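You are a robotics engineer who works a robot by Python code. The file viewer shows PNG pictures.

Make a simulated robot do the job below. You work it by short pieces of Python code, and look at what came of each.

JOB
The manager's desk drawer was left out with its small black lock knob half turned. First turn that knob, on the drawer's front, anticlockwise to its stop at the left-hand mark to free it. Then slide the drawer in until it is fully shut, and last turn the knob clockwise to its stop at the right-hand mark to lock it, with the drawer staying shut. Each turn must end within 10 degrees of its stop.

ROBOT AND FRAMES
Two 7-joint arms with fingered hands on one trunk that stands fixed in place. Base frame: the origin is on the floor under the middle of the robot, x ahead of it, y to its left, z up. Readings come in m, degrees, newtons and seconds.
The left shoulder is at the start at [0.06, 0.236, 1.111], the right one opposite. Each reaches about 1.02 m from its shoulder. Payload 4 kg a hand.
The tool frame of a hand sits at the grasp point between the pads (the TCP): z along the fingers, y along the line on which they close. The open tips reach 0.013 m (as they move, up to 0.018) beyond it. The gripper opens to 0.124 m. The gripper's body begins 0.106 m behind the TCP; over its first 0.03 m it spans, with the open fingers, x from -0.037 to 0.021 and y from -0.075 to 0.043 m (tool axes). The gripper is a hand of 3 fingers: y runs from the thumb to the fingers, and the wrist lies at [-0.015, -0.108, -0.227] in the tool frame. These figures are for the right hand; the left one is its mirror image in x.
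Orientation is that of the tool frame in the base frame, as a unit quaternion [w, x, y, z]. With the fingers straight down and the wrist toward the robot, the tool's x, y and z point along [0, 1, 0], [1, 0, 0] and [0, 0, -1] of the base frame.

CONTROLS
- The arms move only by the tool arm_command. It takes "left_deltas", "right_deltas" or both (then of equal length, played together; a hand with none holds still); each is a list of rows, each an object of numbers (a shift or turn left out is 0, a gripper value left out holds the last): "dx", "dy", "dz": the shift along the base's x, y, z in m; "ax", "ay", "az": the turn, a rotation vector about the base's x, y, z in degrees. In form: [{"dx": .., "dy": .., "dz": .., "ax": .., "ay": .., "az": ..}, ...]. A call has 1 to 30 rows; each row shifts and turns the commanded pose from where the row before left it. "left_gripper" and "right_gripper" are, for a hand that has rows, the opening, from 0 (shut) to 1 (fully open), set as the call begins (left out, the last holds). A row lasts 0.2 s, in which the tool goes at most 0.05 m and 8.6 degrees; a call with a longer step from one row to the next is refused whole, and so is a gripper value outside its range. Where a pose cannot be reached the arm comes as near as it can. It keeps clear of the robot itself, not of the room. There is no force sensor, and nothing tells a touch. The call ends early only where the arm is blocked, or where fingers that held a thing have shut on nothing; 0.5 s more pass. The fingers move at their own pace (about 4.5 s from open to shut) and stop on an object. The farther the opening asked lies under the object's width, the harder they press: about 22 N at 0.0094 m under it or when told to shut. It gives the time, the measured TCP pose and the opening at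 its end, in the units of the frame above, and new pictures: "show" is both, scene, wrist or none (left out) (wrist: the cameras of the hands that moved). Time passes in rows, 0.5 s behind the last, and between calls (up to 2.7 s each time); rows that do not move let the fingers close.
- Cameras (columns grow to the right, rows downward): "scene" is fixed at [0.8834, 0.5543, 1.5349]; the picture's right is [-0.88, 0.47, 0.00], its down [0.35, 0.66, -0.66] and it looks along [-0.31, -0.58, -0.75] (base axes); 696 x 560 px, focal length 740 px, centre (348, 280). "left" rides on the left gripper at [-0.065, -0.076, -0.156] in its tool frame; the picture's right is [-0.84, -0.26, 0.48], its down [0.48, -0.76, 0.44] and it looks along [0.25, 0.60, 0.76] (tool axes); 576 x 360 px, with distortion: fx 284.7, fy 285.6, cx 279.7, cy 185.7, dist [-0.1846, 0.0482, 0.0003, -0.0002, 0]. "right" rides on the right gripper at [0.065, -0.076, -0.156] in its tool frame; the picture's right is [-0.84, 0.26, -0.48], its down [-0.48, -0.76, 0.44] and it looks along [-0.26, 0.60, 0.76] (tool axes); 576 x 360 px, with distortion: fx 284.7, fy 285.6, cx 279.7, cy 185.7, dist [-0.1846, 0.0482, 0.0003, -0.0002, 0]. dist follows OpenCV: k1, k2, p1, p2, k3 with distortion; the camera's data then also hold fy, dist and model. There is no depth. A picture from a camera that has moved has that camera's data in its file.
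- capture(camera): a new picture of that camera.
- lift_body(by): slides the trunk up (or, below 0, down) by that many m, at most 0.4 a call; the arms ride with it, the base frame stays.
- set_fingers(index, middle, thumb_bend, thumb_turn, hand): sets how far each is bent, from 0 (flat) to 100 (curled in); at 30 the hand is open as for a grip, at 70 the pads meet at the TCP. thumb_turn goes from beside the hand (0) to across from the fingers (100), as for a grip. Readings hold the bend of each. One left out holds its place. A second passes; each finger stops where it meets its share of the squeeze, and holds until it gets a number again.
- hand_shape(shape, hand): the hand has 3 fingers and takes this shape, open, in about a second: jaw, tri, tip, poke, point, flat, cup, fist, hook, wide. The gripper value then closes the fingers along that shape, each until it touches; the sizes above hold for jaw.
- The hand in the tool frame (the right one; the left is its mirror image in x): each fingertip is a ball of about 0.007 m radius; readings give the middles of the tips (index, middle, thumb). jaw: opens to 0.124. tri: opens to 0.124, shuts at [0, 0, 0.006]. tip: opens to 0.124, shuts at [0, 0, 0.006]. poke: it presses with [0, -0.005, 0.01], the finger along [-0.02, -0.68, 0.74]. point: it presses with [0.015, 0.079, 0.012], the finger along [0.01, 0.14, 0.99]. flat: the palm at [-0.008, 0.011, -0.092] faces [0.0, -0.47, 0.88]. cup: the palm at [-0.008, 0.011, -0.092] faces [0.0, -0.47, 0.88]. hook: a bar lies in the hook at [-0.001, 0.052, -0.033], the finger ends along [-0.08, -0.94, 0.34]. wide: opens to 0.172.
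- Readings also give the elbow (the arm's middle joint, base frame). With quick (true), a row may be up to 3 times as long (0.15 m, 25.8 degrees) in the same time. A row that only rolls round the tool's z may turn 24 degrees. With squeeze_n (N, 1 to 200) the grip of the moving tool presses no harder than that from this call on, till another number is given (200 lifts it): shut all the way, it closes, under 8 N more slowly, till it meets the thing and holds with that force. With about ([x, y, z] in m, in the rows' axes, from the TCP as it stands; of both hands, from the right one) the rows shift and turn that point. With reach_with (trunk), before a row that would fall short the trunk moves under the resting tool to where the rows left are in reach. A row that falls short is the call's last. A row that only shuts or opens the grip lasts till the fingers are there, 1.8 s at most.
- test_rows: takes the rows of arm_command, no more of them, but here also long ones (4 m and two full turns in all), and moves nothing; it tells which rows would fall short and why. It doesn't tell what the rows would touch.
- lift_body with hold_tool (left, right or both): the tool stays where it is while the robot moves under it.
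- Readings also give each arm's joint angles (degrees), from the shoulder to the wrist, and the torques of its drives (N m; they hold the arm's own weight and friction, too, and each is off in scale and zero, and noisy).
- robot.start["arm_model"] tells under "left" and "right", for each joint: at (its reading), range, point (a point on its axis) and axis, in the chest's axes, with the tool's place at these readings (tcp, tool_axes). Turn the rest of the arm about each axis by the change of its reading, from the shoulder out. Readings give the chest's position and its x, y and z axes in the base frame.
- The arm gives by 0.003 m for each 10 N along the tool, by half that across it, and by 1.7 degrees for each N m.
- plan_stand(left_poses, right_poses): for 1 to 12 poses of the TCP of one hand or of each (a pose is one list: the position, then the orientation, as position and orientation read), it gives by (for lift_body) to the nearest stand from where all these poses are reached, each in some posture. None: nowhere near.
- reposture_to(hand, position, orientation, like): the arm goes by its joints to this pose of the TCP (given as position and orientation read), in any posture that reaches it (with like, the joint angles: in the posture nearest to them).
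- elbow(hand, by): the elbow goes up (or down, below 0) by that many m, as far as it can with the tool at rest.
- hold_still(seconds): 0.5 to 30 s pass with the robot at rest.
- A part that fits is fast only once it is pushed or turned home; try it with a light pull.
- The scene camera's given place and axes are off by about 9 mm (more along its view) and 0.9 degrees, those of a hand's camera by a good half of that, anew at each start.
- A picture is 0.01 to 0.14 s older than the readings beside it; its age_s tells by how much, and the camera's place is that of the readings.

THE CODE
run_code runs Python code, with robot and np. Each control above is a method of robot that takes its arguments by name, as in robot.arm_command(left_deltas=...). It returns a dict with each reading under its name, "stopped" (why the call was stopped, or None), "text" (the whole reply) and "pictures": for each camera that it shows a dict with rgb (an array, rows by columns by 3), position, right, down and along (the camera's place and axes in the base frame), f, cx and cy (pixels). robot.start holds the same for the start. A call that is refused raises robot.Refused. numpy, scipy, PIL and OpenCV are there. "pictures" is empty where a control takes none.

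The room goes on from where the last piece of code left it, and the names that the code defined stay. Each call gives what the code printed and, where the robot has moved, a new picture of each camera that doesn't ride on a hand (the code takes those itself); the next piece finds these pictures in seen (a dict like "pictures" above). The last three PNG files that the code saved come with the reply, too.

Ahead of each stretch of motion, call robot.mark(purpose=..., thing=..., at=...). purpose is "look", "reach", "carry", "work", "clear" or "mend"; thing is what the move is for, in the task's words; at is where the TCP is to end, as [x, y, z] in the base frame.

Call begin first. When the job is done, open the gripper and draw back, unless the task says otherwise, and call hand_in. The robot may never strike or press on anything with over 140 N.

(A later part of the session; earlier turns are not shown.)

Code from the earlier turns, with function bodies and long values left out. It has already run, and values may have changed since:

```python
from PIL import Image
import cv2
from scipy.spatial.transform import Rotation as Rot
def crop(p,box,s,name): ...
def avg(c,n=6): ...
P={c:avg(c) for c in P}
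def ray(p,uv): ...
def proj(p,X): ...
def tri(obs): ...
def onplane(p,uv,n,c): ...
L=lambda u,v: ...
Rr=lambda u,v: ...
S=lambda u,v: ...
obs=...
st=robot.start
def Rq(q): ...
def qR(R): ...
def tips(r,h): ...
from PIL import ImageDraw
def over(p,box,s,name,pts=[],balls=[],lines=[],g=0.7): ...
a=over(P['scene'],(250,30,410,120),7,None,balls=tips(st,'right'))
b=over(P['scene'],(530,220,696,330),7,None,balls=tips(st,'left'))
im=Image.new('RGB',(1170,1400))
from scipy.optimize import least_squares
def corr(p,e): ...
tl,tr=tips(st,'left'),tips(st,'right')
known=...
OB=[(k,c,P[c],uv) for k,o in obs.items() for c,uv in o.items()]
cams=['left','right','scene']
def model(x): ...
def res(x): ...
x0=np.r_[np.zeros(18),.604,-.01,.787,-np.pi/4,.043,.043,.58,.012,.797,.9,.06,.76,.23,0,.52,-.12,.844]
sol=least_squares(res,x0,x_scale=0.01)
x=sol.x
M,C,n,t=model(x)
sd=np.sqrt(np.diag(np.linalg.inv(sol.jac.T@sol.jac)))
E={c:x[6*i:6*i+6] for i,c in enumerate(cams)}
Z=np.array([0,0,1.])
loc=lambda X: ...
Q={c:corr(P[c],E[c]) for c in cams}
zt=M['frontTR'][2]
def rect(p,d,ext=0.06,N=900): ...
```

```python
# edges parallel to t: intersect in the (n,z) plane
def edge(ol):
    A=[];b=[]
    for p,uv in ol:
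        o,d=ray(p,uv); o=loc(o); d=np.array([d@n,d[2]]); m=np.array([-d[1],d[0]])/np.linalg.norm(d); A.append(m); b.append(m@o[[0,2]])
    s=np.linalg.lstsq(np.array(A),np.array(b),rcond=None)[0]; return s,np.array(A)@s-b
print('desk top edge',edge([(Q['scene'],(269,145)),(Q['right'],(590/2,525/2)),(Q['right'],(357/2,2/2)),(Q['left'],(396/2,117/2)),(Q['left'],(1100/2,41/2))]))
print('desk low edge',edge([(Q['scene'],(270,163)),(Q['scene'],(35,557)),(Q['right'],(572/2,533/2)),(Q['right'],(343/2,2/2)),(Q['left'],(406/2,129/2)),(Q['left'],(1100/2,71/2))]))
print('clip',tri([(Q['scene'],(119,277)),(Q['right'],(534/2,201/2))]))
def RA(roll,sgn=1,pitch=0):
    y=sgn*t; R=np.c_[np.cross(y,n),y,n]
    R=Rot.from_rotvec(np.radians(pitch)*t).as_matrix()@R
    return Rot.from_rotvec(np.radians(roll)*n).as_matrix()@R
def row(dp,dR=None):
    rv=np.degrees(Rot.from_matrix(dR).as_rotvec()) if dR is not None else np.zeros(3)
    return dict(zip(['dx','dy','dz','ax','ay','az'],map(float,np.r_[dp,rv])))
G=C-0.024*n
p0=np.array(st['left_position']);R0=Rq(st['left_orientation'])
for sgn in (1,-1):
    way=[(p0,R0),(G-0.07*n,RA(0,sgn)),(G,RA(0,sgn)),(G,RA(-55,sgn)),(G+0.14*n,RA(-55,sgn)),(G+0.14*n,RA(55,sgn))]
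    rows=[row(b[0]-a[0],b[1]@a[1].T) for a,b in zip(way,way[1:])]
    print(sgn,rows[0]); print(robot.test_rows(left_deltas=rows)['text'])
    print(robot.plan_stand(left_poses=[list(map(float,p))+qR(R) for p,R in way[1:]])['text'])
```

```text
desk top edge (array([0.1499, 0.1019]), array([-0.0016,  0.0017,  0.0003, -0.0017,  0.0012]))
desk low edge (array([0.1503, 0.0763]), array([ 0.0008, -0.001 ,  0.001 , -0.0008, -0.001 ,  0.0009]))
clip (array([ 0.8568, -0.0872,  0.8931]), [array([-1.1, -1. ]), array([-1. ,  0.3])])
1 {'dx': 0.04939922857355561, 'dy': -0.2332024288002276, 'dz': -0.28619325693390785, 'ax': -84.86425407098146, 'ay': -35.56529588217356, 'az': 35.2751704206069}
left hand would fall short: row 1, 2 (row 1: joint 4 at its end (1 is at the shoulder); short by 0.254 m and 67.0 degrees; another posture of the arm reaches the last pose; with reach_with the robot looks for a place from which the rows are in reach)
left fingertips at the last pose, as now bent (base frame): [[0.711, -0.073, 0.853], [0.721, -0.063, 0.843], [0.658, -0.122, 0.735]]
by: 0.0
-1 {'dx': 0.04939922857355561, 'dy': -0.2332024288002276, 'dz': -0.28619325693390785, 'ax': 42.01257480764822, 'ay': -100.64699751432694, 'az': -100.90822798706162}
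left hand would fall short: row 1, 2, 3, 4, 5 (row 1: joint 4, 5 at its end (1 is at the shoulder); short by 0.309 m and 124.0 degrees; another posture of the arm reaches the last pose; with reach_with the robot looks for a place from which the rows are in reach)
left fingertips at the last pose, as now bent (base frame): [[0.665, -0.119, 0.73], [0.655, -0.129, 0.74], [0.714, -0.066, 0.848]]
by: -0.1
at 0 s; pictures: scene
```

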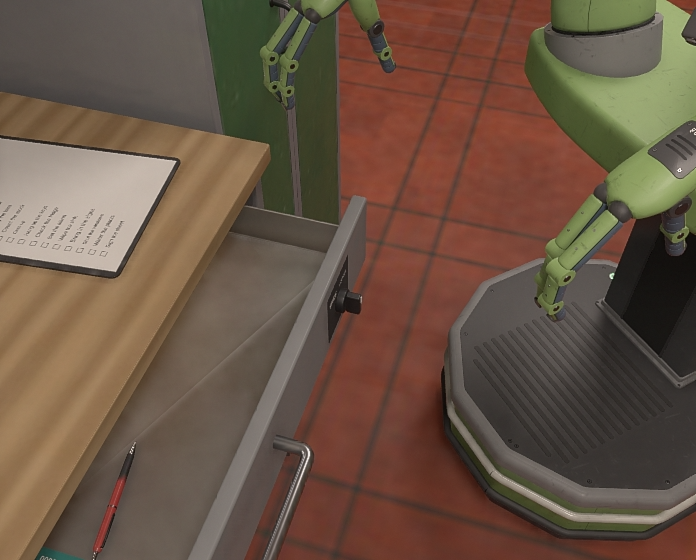

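```python
AM=st['arm_model']
def fk(h,q,chest=None,axes=None,full=False):
    m=AM[h]; chest=np.array(st['chest position'] if chest is None else chest); A=np.array(st['chest axes'] if axes is None else axes).T
    R=np.eye(3);p=np.zeros(3);pts=[];axs=[]
    for i in range(7):
        a=np.array(m['axis'][i]);a/=np.linalg.norm(a);c=np.array(m['point'][i])
        pts.append(chest+A@(R@c+p));axs.append(A@R@a)
        Ri=Rot.from_rotvec(a*np.radians(q[i]-m['at'][i])).as_matrix()
        p=p+R@(c-Ri@c);R=R@Ri
    X=chest+A@(R@np.array(m['tcp'])+p); T=A@R@np.array(m['tool_axes']).T
    return (X,T,np.array(pts),np.array(axs)) if full else (X,T)
def jac(h,q,chest=None):
    X,T,pts,axs=fk(h,q,chest,full=True)
    return np.vstack([np.cross(axs,X-pts).T,axs.T])
def ik(h,q,p,R,chest=None):
    q=np.array(q,float)
    for _ in range(40):
        X,T=fk(h,q,chest); e=np.r_[p-X,Rot.from_matrix(R@T.T).as_rotvec()]
        if np.linalg.norm(e)<1e-5:break
        J=jac(h,q,chest); q+=np.degrees(J.T@np.linalg.solve(J@J.T+1e-5*np.eye(6),e))
    return q
def interp(a,b,k):
    rv=Rot.from_matrix(b[1]@a[1].T).as_rotvec()
    return [(a[0]+(b[0]-a[0])*s,Rot.from_rotvec(rv*s).as_matrix()@a[1]) for s in np.arange(1,k+1)/k]
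np.set_printoptions(precision=3,suppress=True,linewidth=160)
print(fk('left',st['left_joint angles'],full=True)[2])
for sgn,up in [(1,0),(1,0.1),(-1,0)]:
    ch=np.array(st['chest position'])+up*Z
    way=[(p0+up*Z,R0),(G-0.07*n,RA(0,sgn)),(G,RA(0,sgn)),(G,RA(-50,sgn)),(G+0.16*n,RA(-50,sgn)),(G+0.16*n,RA(50,sgn))]
    q=st['left_joint angles']; print(sgn,up)
    for j,(a,b) in enumerate(zip(way,way[1:])):
        for i,(p,R) in enumerate(interp(a,b,12)):
            q=ik('left',q,p,R,ch)
            if i==11 or (j==0 and i%2): 
                pts=fk('left',q,ch,full=True)[2]; print(j,i,q.round(0),pts[3],pts[5])
```

```text
[[0.061 0.177 0.95 ]
 [0.061 0.236 1.111]
 [0.049 0.275 1.223]
 [0.06  0.368 1.488]
 [0.178 0.355 1.45 ]
 [0.379 0.305 1.305]
 [0.421 0.305 1.249]]
1 0
0 1 [  56.   -2.   51.  141. -137.    5.  135.] [0.092 0.365 1.488] [0.363 0.306 1.237]
0 3 [  11.    9.    3.  147. -193.   27.  198.] [0.158 0.385 1.469] [0.344 0.299 1.156]
0 5 [  16.   26.    4.  151. -197.   55.  208.] [0.262 0.404 1.413] [0.326 0.28  1.066]
0 7 [  20.   48.    7.  148. -201.   81.  213.] [0.363 0.417 1.3  ] [0.312 0.247 0.971]
0 9 [  23.   69.    9.  139. -206.   99.  217.] [0.418 0.408 1.161] [0.303 0.2   0.873]
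0 11 [  25.   88.   12.  126. -212.  110.  222.] [0.427 0.377 1.037] [0.3   0.139 0.778]
1 11 [  21.   89.   19.  118. -206.  103.  222.] [0.438 0.345 1.036] [0.35  0.09  0.778]
2 11 [  35.   85.   35.  127. -188.   72.  244.] [0.4   0.436 1.044] [0.369 0.109 0.866]
3 11 [  20.   91.   42.  102. -176.   62.  240.] [0.443 0.326 1.038] [ 0.483 -0.004  0.866]
4 11 [  -5.   98.    5.   80. -204.  106.  203.] [0.448 0.172 1.035] [0.499 0.013 0.701]
1 0.1
0 1 [  53.    1.   48.  142. -323.   -8.  319.] [0.105 0.382 1.58 ] [0.362 0.306 1.32 ]
0 3 [  48.   19.   40.  148. -358.  -32.  356.] [0.183 0.455 1.522] [0.344 0.299 1.223]
0 5 [  52.   44.   38.  149. -370.  -56.  359.] [0.265 0.533 1.384] [0.326 0.28  1.116]
0 7 [  55.   69.   32.  142. -388.  -71.  361.] [0.298 0.557 1.212] [0.312 0.247 1.004]
0 9 [  58.   90.   28.  129. -406.  -77.  369.] [0.289 0.529 1.065] [0.303 0.2   0.89 ]
0 11 [  59.  109.   26.  110. -420.  -81.  384.] [0.266 0.466 0.956] [0.3   0.139 0.778]
1 11 [  52.  113.   33.  103. -416.  -78.  382.] [0.294 0.42  0.944] [0.35  0.09  0.778]
2 11 [  60.  111.   43.  115. -382.  -58.  396.] [0.264 0.458 0.948] [0.369 0.109 0.866]
3 11 [  38.  119.   57.   91. -373.  -54.  394.] [0.346 0.334 0.949] [ 0.483 -0.004  0.866]
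4 11 [  19.  119.   32.   59. -424.  -86.  372.] [0.379 0.243 0.97 ] [0.499 0.013 0.701]
-1 0
0 1 [  31.   -2.   30.  147. -167.   18.  135.] [0.087 0.366 1.488] [0.333 0.279 1.221]
0 3 [  29.   14.   24.  154. -196.   49.  133.] [0.181 0.412 1.449] [0.306 0.274 1.125]
0 5 [  32.   35.   16.  152. -221.   68.  112.] [0.284 0.46  1.355] [0.305 0.281 1.028]
0 7 [  32.   50.    9.  142. -246.   71.   98.] [0.344 0.473 1.265] [0.332 0.292 0.938]
0 9 [  29.   61.    5.  127. -267.   70.   91.] [0.383 0.454 1.203] [0.384 0.299 0.863]
0 11 [  23.   69.    1.  112. -284.   69.   87.] [0.415 0.414 1.159] [0.452 0.292 0.808]
1 11 [  18.   72.    5.  104. -280.   66.   92.] [0.432 0.378 1.149] [0.502 0.243 0.808]
2 11 [  26.   85.   11.   96. -278.   87.  128.] [0.422 0.395 1.047] [0.483 0.224 0.72 ]
3 11 [  14.   96.   18.   70. -271.   80.  141.] [0.444 0.29  1.011] [0.596 0.111 0.72 ]
4 11 [  -1.   72.    7.   94. -257.   33.   56.] [0.451 0.256 1.196] [0.58  0.095 0.885]
at 0 s; pictures: none, as the robot has not moved
```

```python
G=C-0.027*n
PRE=G-0.05*n
q0=np.array(st['left_joint angles'])
def rows_of(way): return [row(b[0]-a[0],b[1]@a[1].T) for a,b in zip(way,way[1:])]
for seed in ([30,92,20,122,-38,-98,38],[42,97,22,126,-45,-90,35]):
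    q1=ik('left',seed,PRE,RA(0)); print(q1)
    X0,T0=fk('left',q0)
    way=[(p0,R0)]
    for s in np.arange(1,21)/20:
        X,T=fk('left',q0+(q1-q0)*s); way.append((X+(1-s)*(p0-X0),T))
    for X,T in way[::2]: print(X,loc(X),loc(X+T@[0,0.08,0.01]))
    way+= [(G,RA(0)),(G,RA(-55)),(G+0.17*n,RA(-55)),(G+0.17*n,RA(55))]
    r=robot.test_rows(left_deltas=rows_of(way)); print(r.keys(),r['text'])
```

```text
[  31.917   90.476   19.425  123.912  -36.733 -103.062   34.244]
[0.488 0.289 1.079] [-0.293  0.131  0.286] [-0.237  0.187  0.276]
[0.524 0.242 1.035] [-0.234  0.123  0.242] [-0.172  0.174  0.235]
[0.55  0.194 0.994] [-0.182  0.107  0.201] [-0.117  0.154  0.197]
[0.568 0.149 0.957] [-0.138  0.088  0.163] [-0.071  0.133  0.165]
[0.58  0.109 0.925] [-0.101  0.067  0.132] [-0.035  0.114  0.138]
[0.586 0.076 0.899] [-0.073  0.049  0.106] [-0.011  0.099  0.116]
[0.589 0.051 0.877] [-0.054  0.033  0.084] [0.003 0.089 0.096]
[0.588 0.037 0.857] [-0.044  0.022  0.063] [0.004 0.085 0.076]
[0.582 0.032 0.837] [-0.045  0.014  0.044] [-0.007  0.085  0.054]
[0.57  0.035 0.816] [-0.056  0.008  0.023] [-0.031  0.084  0.029]
[0.549 0.044 0.793] [-0.077  0.     0.   ] [-0.067  0.08  -0.   ]
dict_keys(['stopped', 'text', 'every row is in reach', 'left fingertips at the last pose, as now bent (base frame)', 'pictures']) every row is in reach
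left fingertips at the last pose, as now bent (base frame): [[0.73, -0.092, 0.853], [0.74, -0.082, 0.843], [0.677, -0.141, 0.735]]
[ 40.892  94.139  24.926 123.912 -42.885 -96.485  26.253]
[0.488 0.289 1.079] [-0.293  0.131  0.286] [-0.237  0.187  0.276]
[0.521 0.246 1.03 ] [-0.239  0.124  0.237] [-0.177  0.174  0.228]
[0.545 0.202 0.982] [-0.192  0.109  0.189] [-0.125  0.154  0.184]
[0.559 0.158 0.94 ] [-0.151  0.088  0.146] [-0.082  0.131  0.145]
[0.567 0.118 0.904] [-0.116  0.065  0.111] [-0.048  0.108  0.115]
[0.571 0.083 0.876] [-0.089  0.043  0.083] [-0.024  0.089  0.092]
[0.572 0.056 0.856] [-0.069  0.024  0.062] [-0.009  0.077  0.075]
[0.572 0.038 0.839] [-0.057  0.012  0.046] [-0.006  0.072  0.06 ]
[0.569 0.031 0.825] [-0.054  0.005  0.032] [-0.014  0.074  0.044]
[0.562 0.034 0.81 ] [-0.061  0.002  0.017] [-0.034  0.078  0.025]
[0.549 0.044 0.793] [-0.077  0.     0.   ] [-0.067  0.08  -0.   ]
dict_keys(['stopped', 'text', 'every row is in reach', 'left fingertips at the last pose, as now bent (base frame)', 'pictures']) every row is in reach
left fingertips at the last pose, as now bent (base frame): [[0.73, -0.091, 0.853], [0.74, -0.081, 0.843], [0.677, -0.141, 0.735]]
at 0 s; pictures: scene
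```

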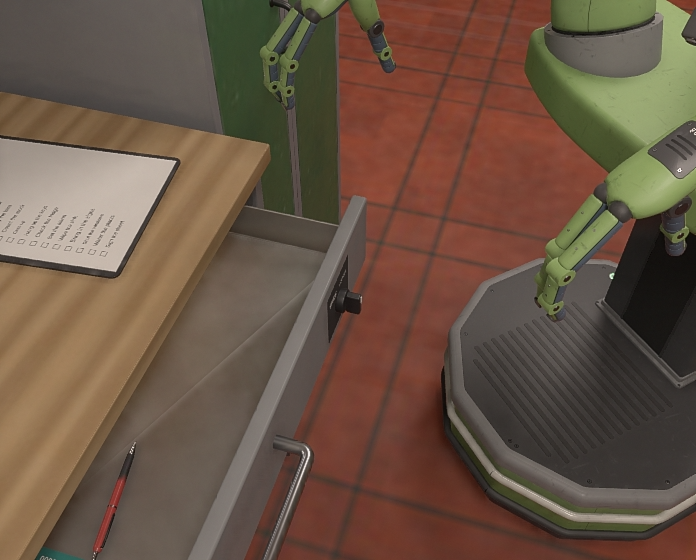

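```python
q1=ik('left',[36,92,22,124,-40,-99,30],PRE,RA(0))
PRE=G-0.045*n
q1=ik('left',q1,PRE,RA(0))
way=[(p0,R0)]; N=24
n0,n1=loc(p0)[0],loc(PRE)[0]
for u in np.arange(1,N+1)/N:
    s=0.45*u+0.55*(3*u*u-2*u**3)
    X,T=fk('left',q0+(q1-q0)*s); X=X+(1-s)*(p0-X0)
    nn=n0+(n1-n0)*(0.9*(1-(1-s)**3)+0.1*s)
    X=X+(nn-loc(X)[0])*n
    way.append((X,T))
q=q0
for X,T in way:
    q=ik('left',q,X,T); print(loc(X),loc(X+T@[0,0.06,0.012]),q.round(0))
rows=rows_of(way)
print(max(np.linalg.norm([r['dx'],r['dy'],r['dz']]) for r in rows),max(np.linalg.norm([r['ax'],r['ay'],r['az']]) for r in rows))
print(robot.test_rows(left_deltas=rows_of(way+[(G,RA(0)),(G,RA(-55)),(G+0.17*n,RA(-55)),(G+0.17*n,RA(60))]))['text'])
```

```text
[-0.293  0.131  0.286] [-0.251  0.173  0.274] [  8.  -6.   8. 133. -48.  21.  35.]
[-0.28   0.13   0.276] [-0.237  0.171  0.264] [  8.  -4.   8. 133. -48.  18.  34.]
[-0.265  0.128  0.264] [-0.22   0.168  0.252] [  8.  -1.   8. 132. -48.  15.  34.]
[-0.248  0.126  0.249] [-0.201  0.164  0.238] [  8.   2.   7. 132. -47.  11.  33.]
[-0.229  0.121  0.233] [-0.181  0.158  0.223] [  9.   5.   8. 132. -44.   7.  31.]
[-0.211  0.116  0.215] [-0.161  0.151  0.206] [ 14.   9.  11. 132. -41.   2.  27.]
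[-0.192  0.108  0.196] [-0.142  0.142  0.189] [ 19.  13.  16. 132. -39.  -3.  25.]
[-0.175  0.099  0.177] [-0.123  0.132  0.171] [ 23.  18.  19. 132. -40.  -7.  26.]
[-0.158  0.089  0.159] [-0.106  0.121  0.155] [ 25.  23.  21. 131. -41. -13.  26.]
[-0.143  0.078  0.141] [-0.091  0.11   0.139] [ 27.  27.  22. 131. -42. -19.  27.]
[-0.13   0.067  0.125] [-0.077  0.099  0.125] [ 29.  32.  22. 131. -43. -25.  27.]
[-0.118  0.056  0.109] [-0.066  0.088  0.112] [ 31.  38.  23. 131. -44. -31.  27.]
[-0.108  0.045  0.096] [-0.057  0.079  0.1  ] [ 32.  43.  23. 131. -45. -37.  27.]
[-0.1    0.036  0.084] [-0.051  0.072  0.09 ] [ 34.  48.  23. 131. -45. -43.  27.]
[-0.093  0.028  0.073] [-0.046  0.067  0.081] [ 36.  54.  23. 131. -46. -49.  26.]
[-0.088  0.021  0.064] [-0.044  0.063  0.072] [ 37.  59.  24. 131. -46. -55.  26.]
[-0.083  0.016  0.055] [-0.043  0.061  0.064] [ 39.  64.  24. 130. -46. -61.  26.]
[-0.08   0.012  0.047] [-0.043  0.06   0.055] [ 40.  69.  24. 130. -46. -66.  25.]
[-0.078  0.01   0.039] [-0.045  0.06   0.046] [ 41.  74.  25. 129. -46. -71.  25.]
[-0.076  0.007  0.031] [-0.047  0.061  0.038] [ 42.  79.  25. 128. -46. -76.  24.]
[-0.075  0.006  0.024] [-0.05   0.061  0.029] [ 43.  83.  26. 127. -46. -80.  24.]
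[-0.074  0.004  0.017] [-0.053  0.061  0.021] [ 44.  87.  26. 126. -46. -84.  23.]
[-0.073  0.003  0.01 ] [-0.055  0.061  0.013] [ 44.  91.  27. 125. -46. -88.  23.]
[-0.072  0.001  0.005] [-0.058  0.061  0.006] [ 45.  94.  27. 124. -45. -90.  23.]
[-0.072 -0.     0.   ] [-0.06  0.06 -0.  ] [ 45.  97.  28. 123. -45. -93.  23.]
0.027321851158473295 6.189290709078214
every row is in reach
left fingertips at the last pose, as now bent (base frame): [[0.726, -0.095, 0.856], [0.737, -0.085, 0.847], [0.681, -0.137, 0.732]]
at 0 s; pictures: scene
```

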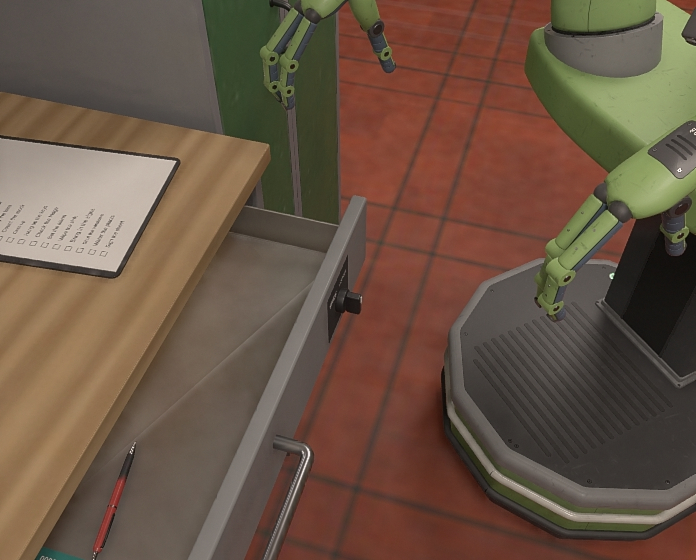

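```python
np.set_printoptions(precision=4,suppress=True,linewidth=160)
def rep(r):
    R=Rq(r['left_orientation']); rv=np.degrees(Rot.from_matrix(R@RA(0).T).as_rotvec())
    print('stopped',r['stopped'],'loc',loc(np.array(r['left_position'])),'rot n,t,z',np.array([rv@n,rv@t,rv[2]]).round(1))
    for k in ['left_gripper_width','left_bend','left_fingertips','left_joint angles','left_joint torques','left_elbow','chest position']: print(' ',k,r[k])
robot.mark(purpose='reach',thing='lock knob',at=[float(v) for v in G])
r=robot.arm_command(left_deltas=rows,left_gripper=0.33); r1=r
cmd=way[-1]
rep(r); print(r['text'][:300])
P1={c:avg(c) for c in ['left','scene']}
over(corr(P1['left'],E['left']),(0,0,576,360),2,'l.png',pts=[M[k] for k in ['TL','TR','BL','BR','mark']],balls=tips(r,'left'))
over(corr(P1['scene'],E['scene']),(310,240,450,360),8,'s.png',pts=[M[k] for k in ['TL','TR','BL','BR','mark']],balls=tips(r,'left'))
```

```text
stopped None loc [-0.0724 -0.0012 -0.0019] rot n,t,z [-0.1 -0.   0.1]
  left_gripper_width 0.0409
  left_bend [57.0, 57.0, 57.0, 100.0]
  left_fingertips [[-0.0074, 0.0266, 0.0052], [0.009, 0.0271, 0.0054], [0.0002, -0.0287, 0.0071]]
  left_joint angles [44.7, 96.5, 27.7, 123.6, -45.1, -93.1, 22.5]
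  left_joint torques [-4.68, -13.68, 10.1, 4.68, -0.78, -0.39, -0.07]
  left_elbow [0.3539, 0.4515, 0.9467]
  chest position [0.0018, -0.001, 1.11]
clock: 5.8
left_position: [0.5516, 0.0399, 0.7912]
left_orientation: [0.654, 0.268, 0.654, -0.269]
left_gripper_width: 0.0409
left_shape: jaw
left_bend: [57.0, 57.0, 57.0, 100.0]
left_fingertips: [[-0.0074, 0.0266, 0.0052], [0.009, 0.0271, 0.0054], [0.0002, -0.0287, 0.0071]]
left_joint angles: [44.7
at 6 s; pictures: scene, l.png, s.png
```

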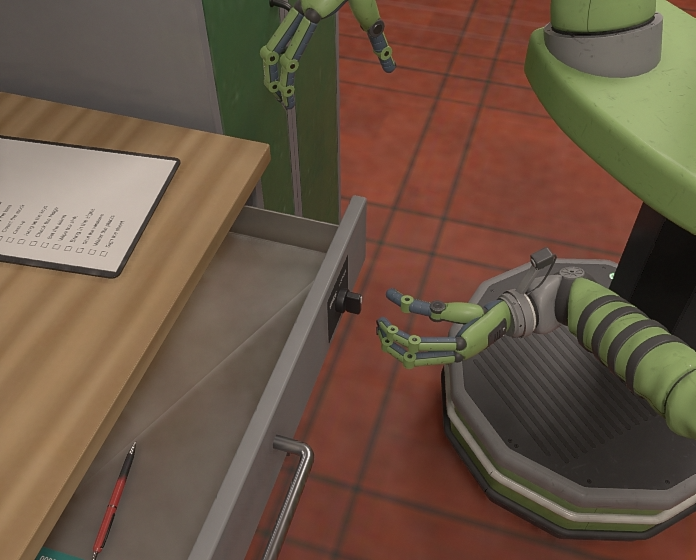

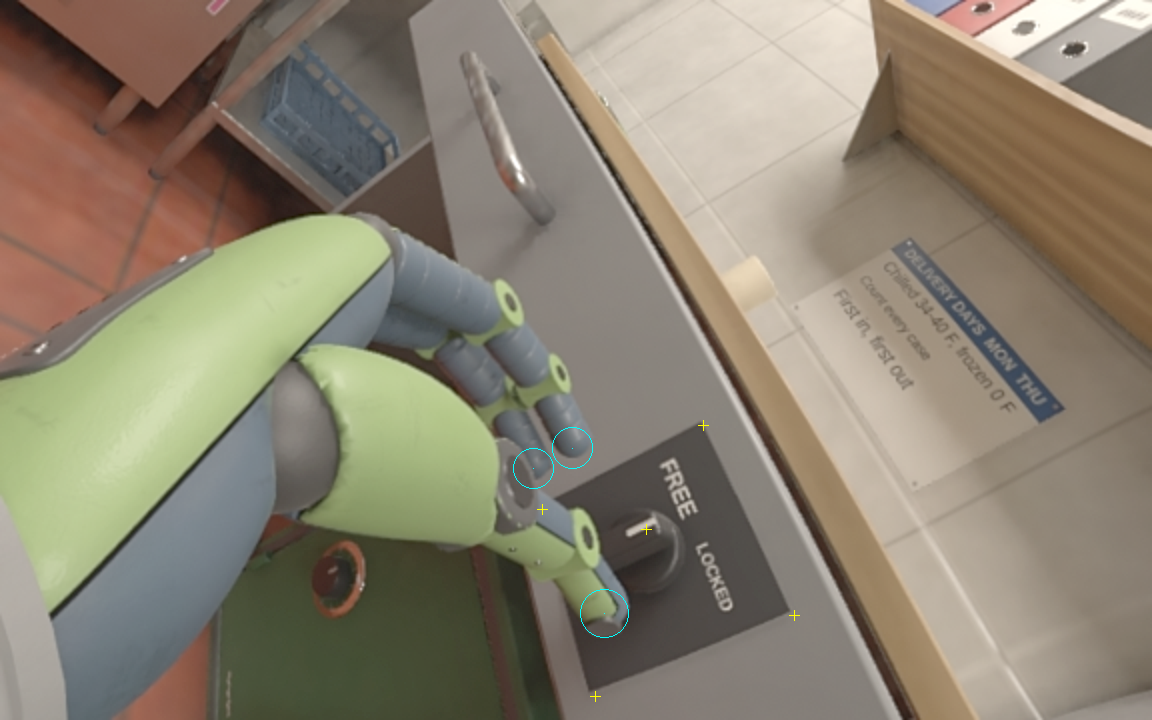

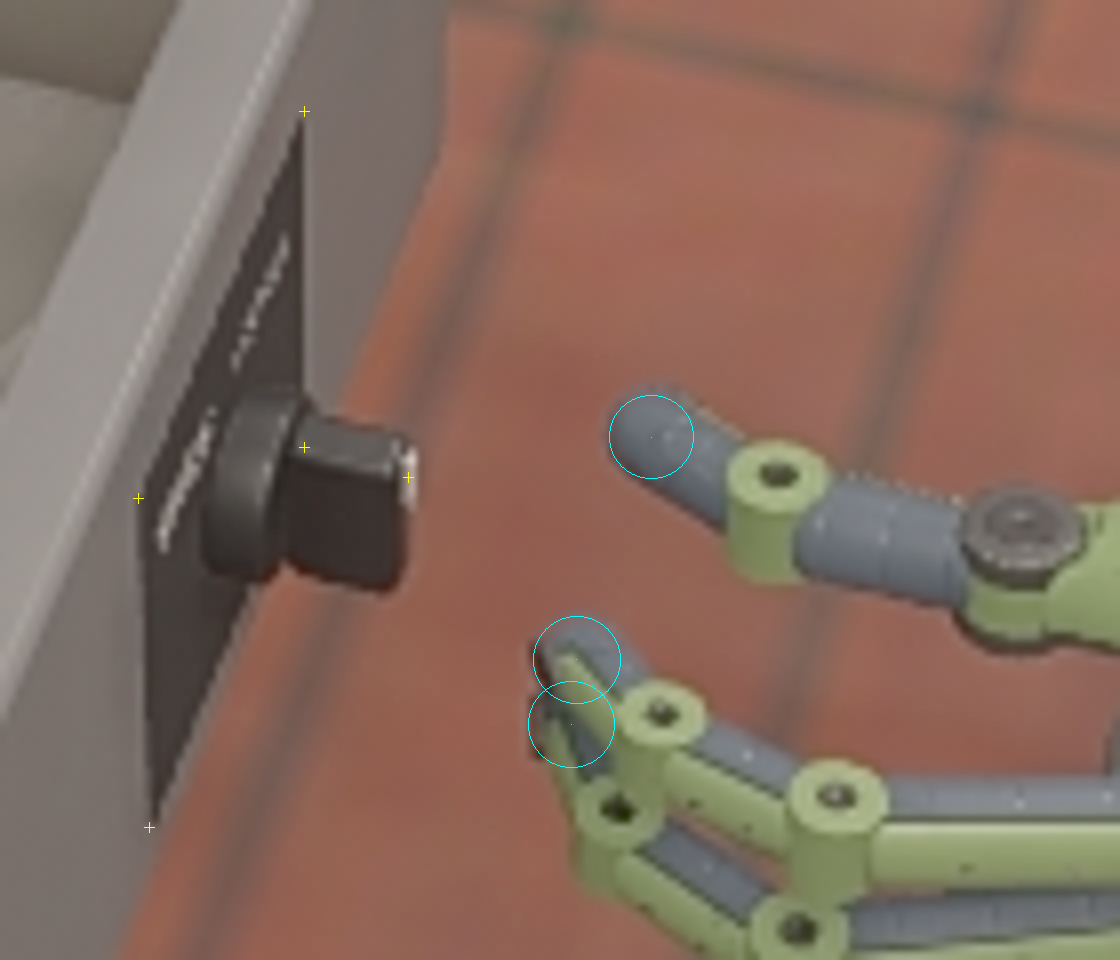

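```python
rc=robot.capture(camera='left'); print(rc['text'][:400])
print(P1['left']['position'], np.array(r['left_position'])+Rq(r['left_orientation'])@(Rq(st['left_orientation']).T@(P['left']['position']-p0)))
crop(P1['left'],(250,200,410,360),7,'l.png')
```

```text
taken
[0.3889 0.0952 0.8571] [0.388  0.0929 0.8562]
at 6 s; pictures: l.png
```

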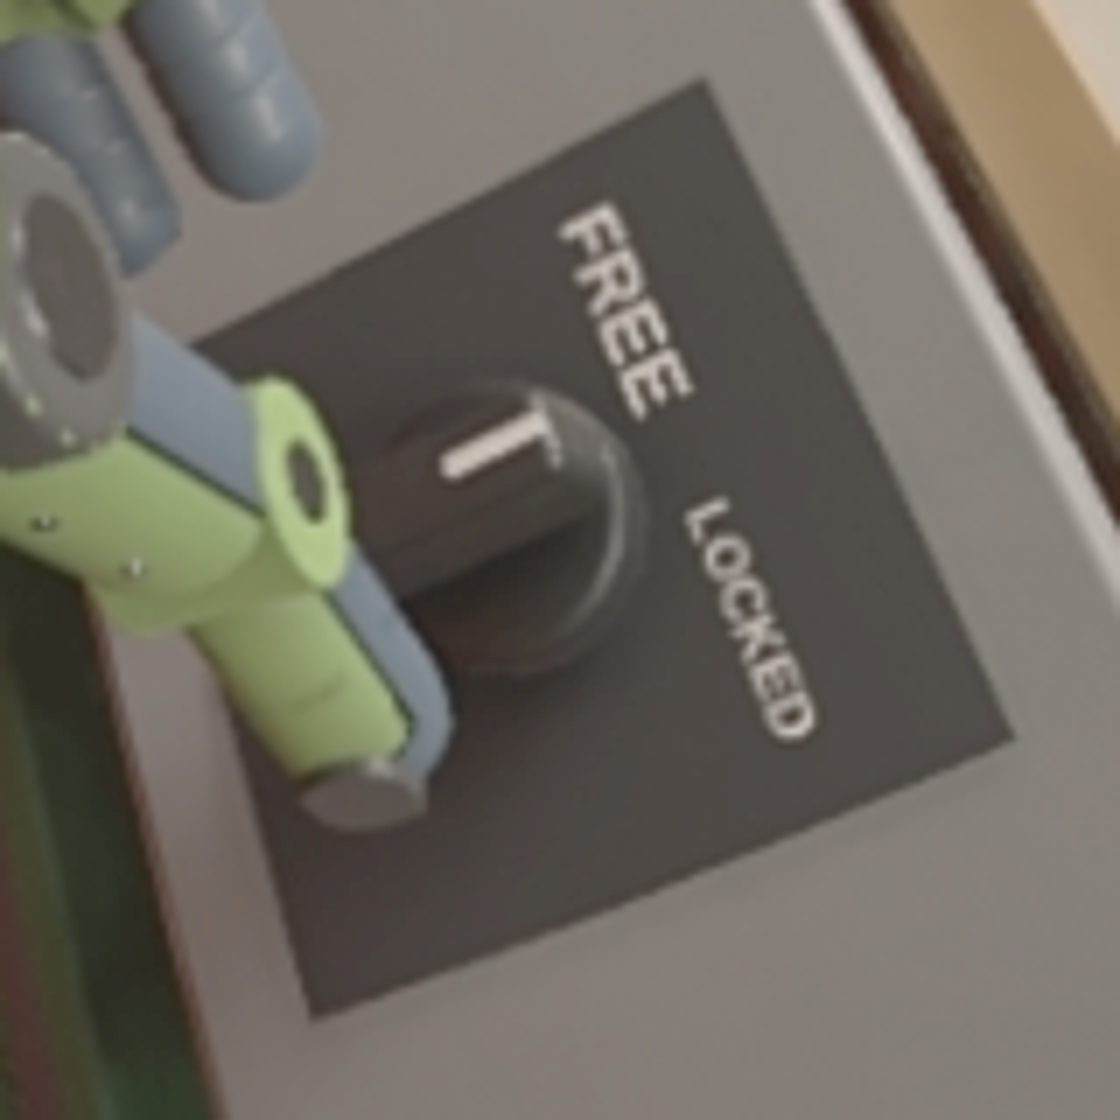

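```python
L1=lambda u,v:(250+u/7,200+v/7)
OB+= [('TL','left',P1['left'],L1(706,75)),('TR','left',P1['left'],L1(1017,739)),('BR','left',P1['left'],L1(311,1023)),('mark','left',P1['left'],L1(495,445))]
t1=tips(r1,'left')
known+=[('left',P1['left'],t1[0],L1(258,133)),('scene',P1['scene'],t1[2],(310+653/8,240+432/8)),('scene',P1['scene'],t1[0],(310+576/8,240+657/8))]
sol=least_squares(res,x,x_scale=0.01); x=sol.x; Cold=C.copy()
M,C,n,t=model(x); print(sol.cost,np.round(sol.fun,1)); sd=np.sqrt(np.diag(np.linalg.inv(sol.jac.T@sol.jac)))
print(C,C-Cold,sd[18:21],np.degrees(x[21]),np.degrees(sd[21]),x[22:24])
E={c:x[6*i:6*i+6] for i,c in enumerate(cams)}; print(E)
for k in M: print(k,loc(M[k]))
Q={c:corr(P[c],E[c]) for c in cams}
zt=M['frontTR'][2]
print('front top edge back', [loc(onplane(Q['scene'],uv,Z,zt)) for uv in [(353,196),(270,378),(188.5,558)]])
ql=corr(P1['left'],E['left'])
Image.fromarray(np.hstack([rect(ql,0,0.05,N=600),rect(ql,-0.010,0.05,N=600),rect(ql,loc(M['mark'])[0],0.05,N=600)])).save('l.png')
print(loc(cmd[0]),loc(np.array(r1['left_position'])))
```

```text
19.231550706329124 [-0.1 -1.  -0.2 -2.6  0.   0.4  0.3 -0.1  0.1 -0.4  0.4  0.3 -0.5 -0.6  0.5  0.3 -0.7  2.3 -0.4 -0.  -0.1 -0.3  0.3  0.9 -0.4 -0.7 -0.1  0.2 -0.1 -0.5 -0.2
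 -0.6  0.5 -1.2  0.2  0.3 -0.3  1.4 -0.9  0.7 -0.6 -0.4 -0.4 -0.  -0.2  0.   0.2  0.6 -0.1  0.1  0.9 -0.2  0.8 -0.8  0.5  0.6  0.1  0.2  0.   0.1 -0.7 -0.1
  0.4 -0.2  0.5  0.2 -0.5  0.4 -0.  -0.   0.7  0.2  0.1 -0.2 -0.4 -0.9 -0.1  0.5 -0.4  0.8  0.4  0.4 -2.1  0.1 -0.3  0.6 -0.2 -0.6 -1.4  0.  -0.2 -0.5]
[ 0.6037 -0.0098  0.7916] [-0.0002  0.0004 -0.0015] [0.0009 0.0006 0.0006] -44.782962536948375 0.30932848027980525 [0.0437 0.0438]
{'left': array([-0.0016, -0.0036, -0.0003,  0.0046, -0.0031,  0.0068]), 'right': array([ 0.0016,  0.0015, -0.0083,  0.0005, -0.0023,  0.0049]), 'scene': array([-0.0019, -0.0053, -0.0123,  0.0006, -0.0037, -0.0074])}
TL [0.     0.0437 0.0438]
TR [-0.     -0.0437  0.0438]
BL [ 0.      0.0437 -0.0438]
BR [-0.     -0.0437 -0.0438]
mark [-0.0315  0.0004  0.0101]
pentip [ 0.1671  0.2617 -0.0215]
hR [0.     0.2301 0.0125]
frontTR [ 0.0216 -0.1401  0.0569]
front top edge back [array([ 0.0227, -0.1403,  0.0569]), array([0.0233, 0.179 , 0.0569]), array([0.0232, 0.3921, 0.0569])]
[-0.0716 -0.0002  0.0015] [-0.072  -0.0014 -0.0004]
at 6 s; pictures: l.png
```

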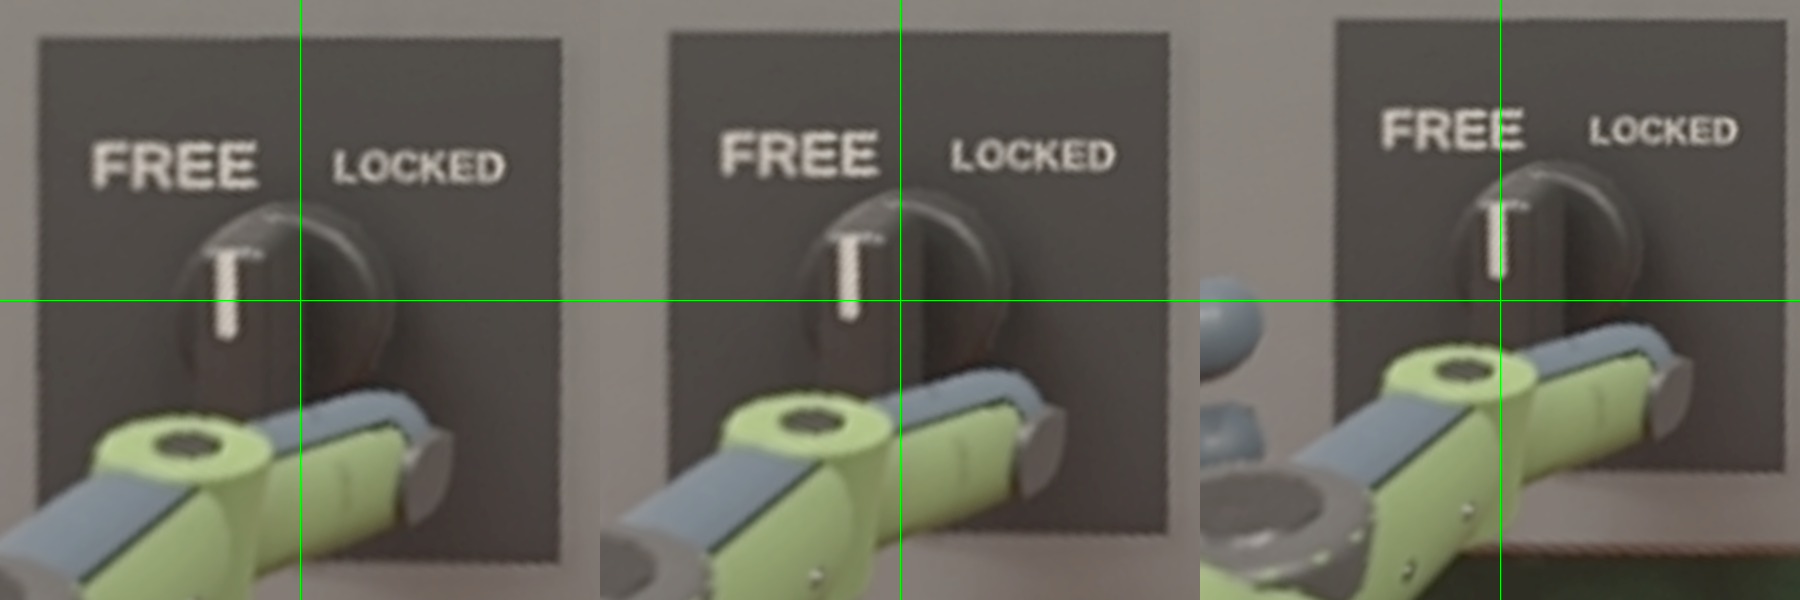

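```python
def ease(k):
    u=np.arange(k+1)/k; s=0.4*u+0.6*(3*u*u-2*u**3); return np.diff(s)
def mv(dp,roll=0,k=6,**kw):
    rows=[row(np.array(dp)*w,Rot.from_rotvec(np.radians(roll*w)*n).as_matrix()) for w in ease(k)]
    return robot.arm_command(left_deltas=rows,**kw)
def look(r,d=0):
    global PP
    PP={c:avg(c,4) for c in cams}
    qq={c:corr(PP[c],E[c]) for c in cams}
    K=C+(d-0.02)*n; ims=[]
    for c,hw,s in [('left',75,5),('scene',47,8),('right',47,8)]:
        u,v=proj(qq[c],K)[0].astype(int)
        ims.append(np.array(over(qq[c],(u-hw,v-hw,u+hw,v+hw),s,None))[:750,:750])
    Image.fromarray(np.hstack(ims[1:])).save('a.png')
    Image.fromarray(np.hstack([ims[0],rect(qq['left'],d-0.0315,0.05,N=750)])).save('b.png')
    return qq
r=mv(0.0438*n+0.0015*t,k=6,left_gripper=0.24); rep(r)
r=robot.arm_command(left_deltas=[row([0,0,0])],left_gripper=0.0); rep(r); r2=r
qq=look(r)
```

```text
stopped None loc [-0.029   0.0003 -0.0003] rot n,t,z [-0.1 -0.   0.1]
  left_gripper_width 0.0309
  left_bend [61.0, 61.0, 60.0, 100.0]
  left_fingertips [[-0.0084, 0.0208, 0.0052], [0.009, 0.0211, 0.005], [-0.0003, -0.0236, 0.0076]]
  left_joint angles [41.1, 98.6, 31.6, 118.6, -41.6, -90.8, 22.2]
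  left_joint torques [-4.97, -13.41, 11.0, 3.84, -0.82, -0.36, -0.05]
  left_elbow [0.3671, 0.4294, 0.9397]
  chest position [0.0019, -0.0012, 1.11]
stopped None loc [-0.0291  0.      0.0002] rot n,t,z [-0.1 -0.   0.1]
  left_gripper_width 0.0111
  left_bend [68.0, 68.0, 65.0, 100.0]
  left_fingertips [[-0.0077, 0.0097, 0.0053], [0.0107, 0.0097, 0.0047], [0.0015, -0.0128, 0.0074]]
  left_joint angles [41.1, 98.7, 31.7, 118.7, -41.6, -91.0, 22.0]
  left_joint torques [-4.19, -13.64, 10.88, 2.7, -0.56, -0.54, -0.11]
  left_elbow [0.3671, 0.4294, 0.9397]
  chest position [0.0016, -0.0012, 1.11]
at 9 s; pictures: scene, a.png, b.png
```

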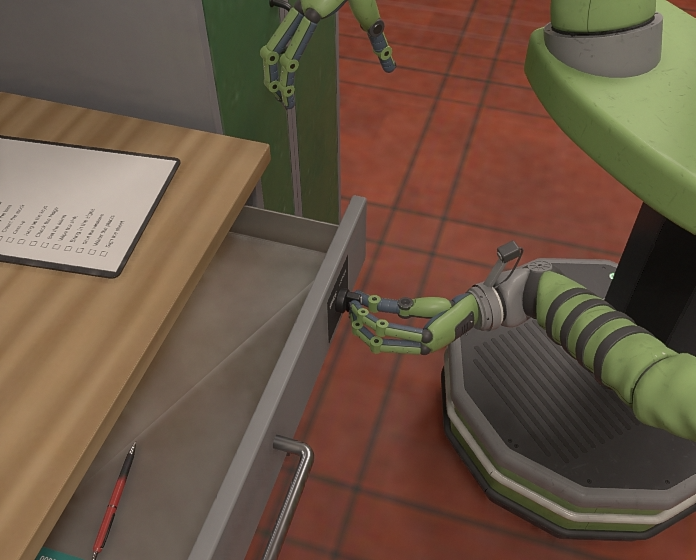

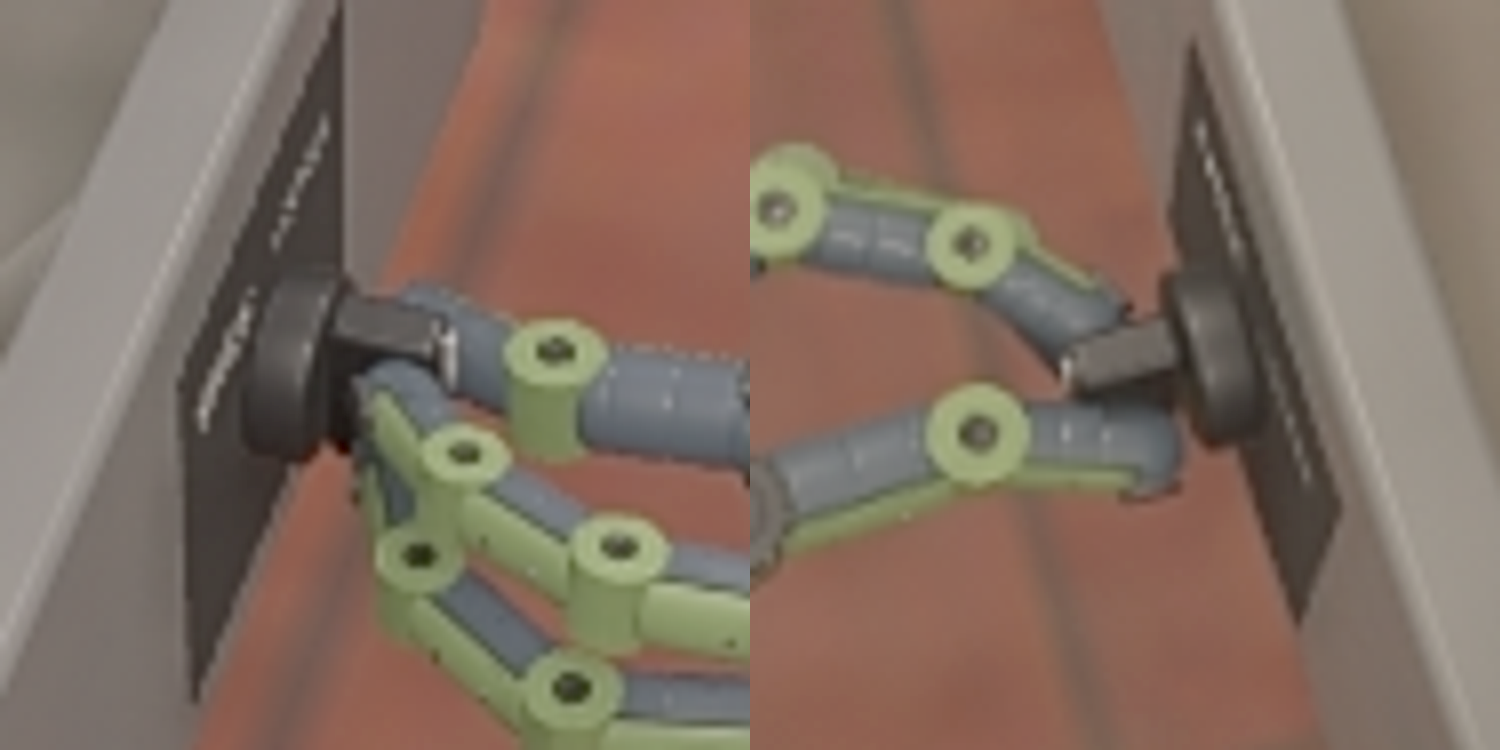

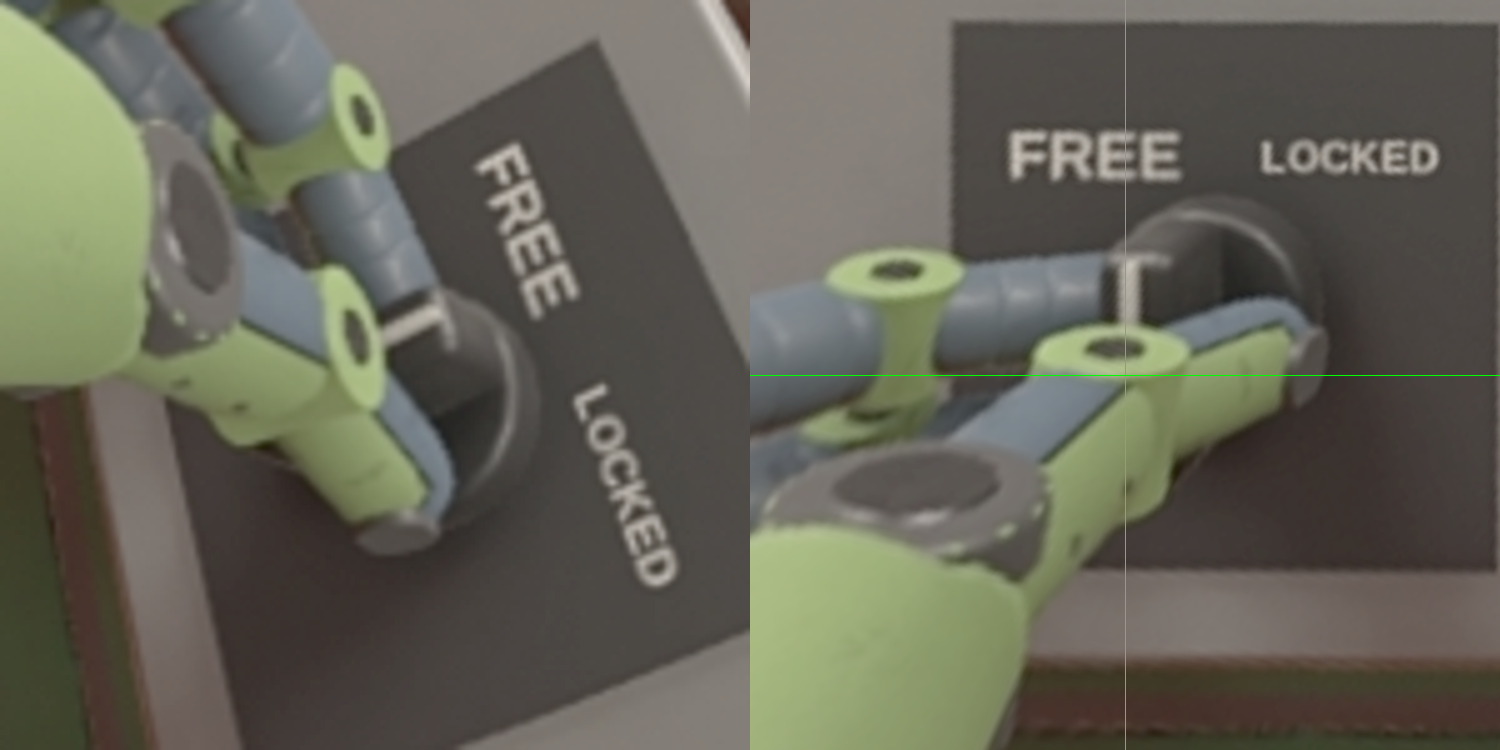

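```python
G=C-0.028*n
robot.mark(purpose='work',thing='lock knob: turn anticlockwise to the left-hand mark',at=[float(v) for v in G])
r=mv([0,0,0],roll=-46,k=10); rep(r); r3=r
qq=look(r); qq3=qq
```

```text
stopped None loc [-0.028   0.0013  0.0003] rot n,t,z [-46.    0.1   0.2]
  left_gripper_width 0.0106
  left_bend [69.0, 68.0, 65.0, 100.0]
  left_fingertips [[-0.0081, 0.0091, 0.0047], [0.0107, 0.0097, 0.0047], [0.0013, -0.0141, 0.0083]]
  left_joint angles [51.2, 98.6, 45.5, 127.5, -13.0, -71.0, 38.3]
  left_joint torques [-4.03, -12.95, 12.65, 4.18, -1.0, -0.08, 0.09]
  left_elbow [0.3256, 0.4728, 0.9321]
  chest position [0.0017, -0.001, 1.11]
at 12 s; pictures: scene, a.png, b.png
```

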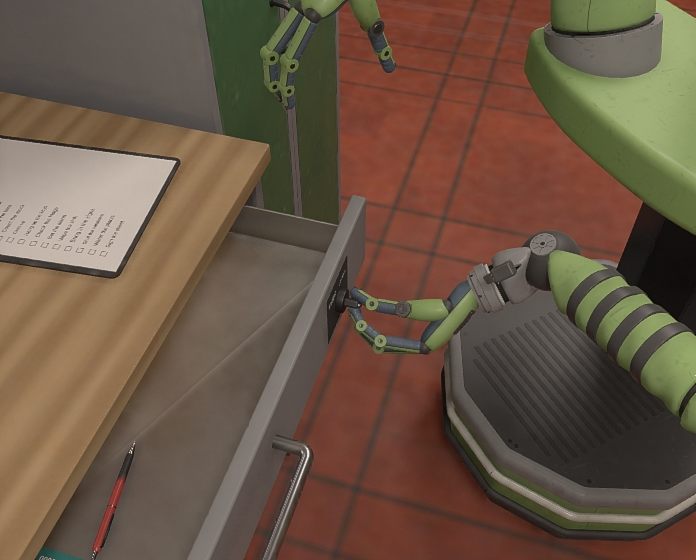

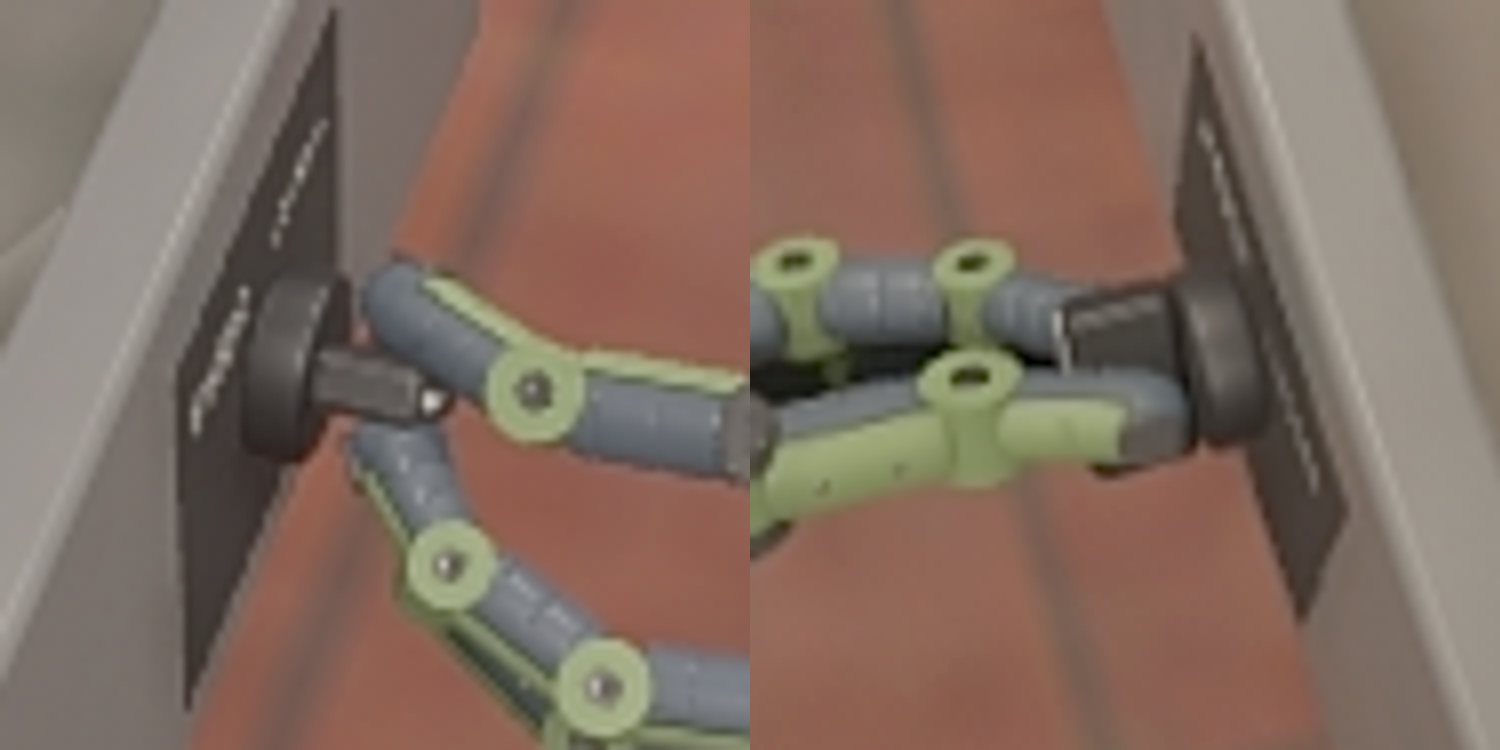

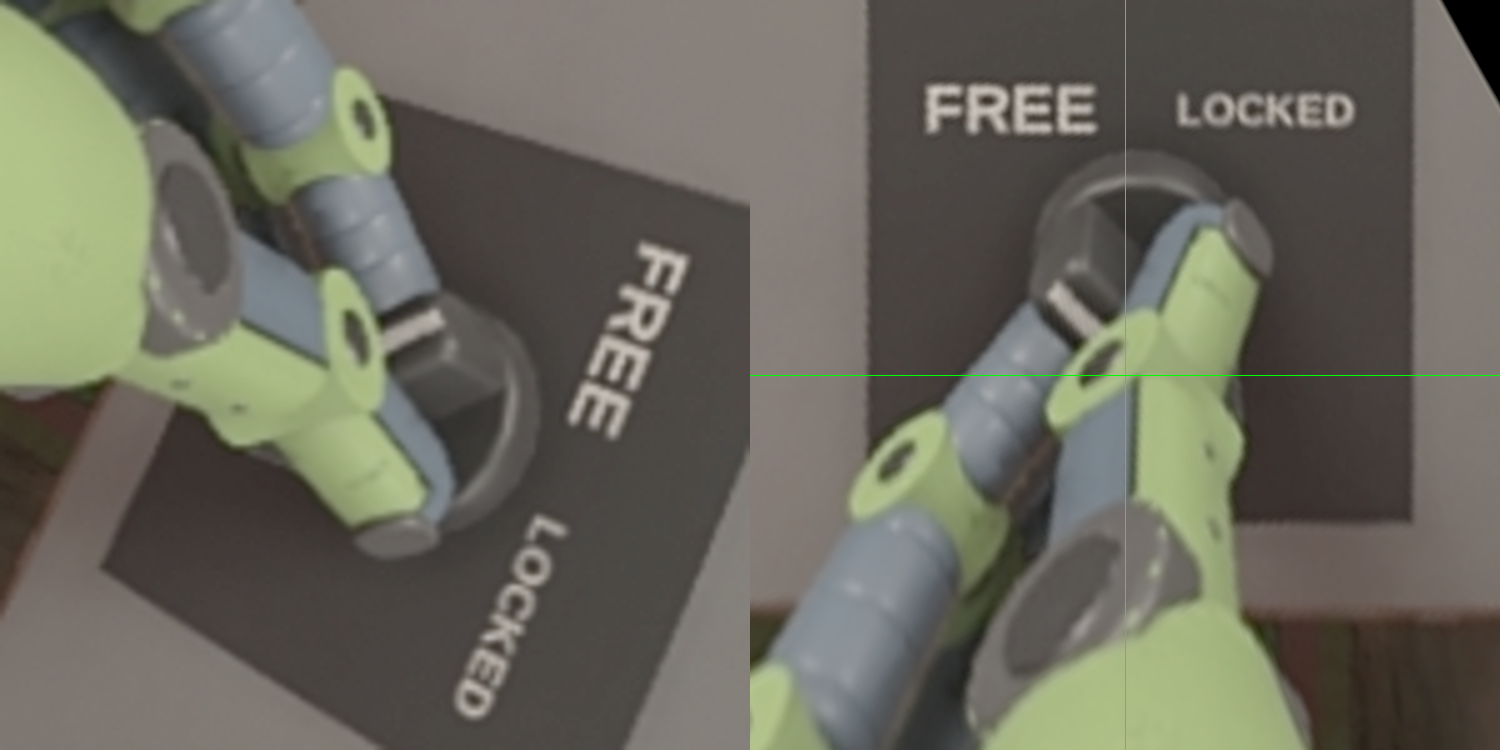

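```python
def plate_pose(q):
    pass
r=mv([0,0,0],roll=-6,k=3); rep(r); r4=r
qq=look(r); qq4=qq
Image.fromarray(np.hstack([rect(qq3['left'],0.001-0.0315,0.035,N=750),rect(qq4['left'],0.001-0.0315,0.035,N=750)])).save('c.png')
```

```text
stopped None loc [-0.0279  0.0015  0.0006] rot n,t,z [-51.7  -0.3   0.3]
  left_gripper_width 0.0105
  left_bend [69.0, 67.0, 65.0, 100.0]
  left_fingertips [[-0.0081, 0.0091, 0.0047], [0.01, 0.0114, 0.0053], [0.0015, -0.0137, 0.0071]]
  left_joint angles [52.3, 98.8, 47.1, 127.9, -9.4, -68.4, 40.2]
  left_joint torques [-4.48, -12.5, 11.77, 4.9, -0.85, 0.17, 0.08]
  left_elbow [0.321, 0.4781, 0.9302]
  chest position [0.0016, -0.0009, 1.11]
at 13 s; pictures: scene, a.png, b.png, c.png
```

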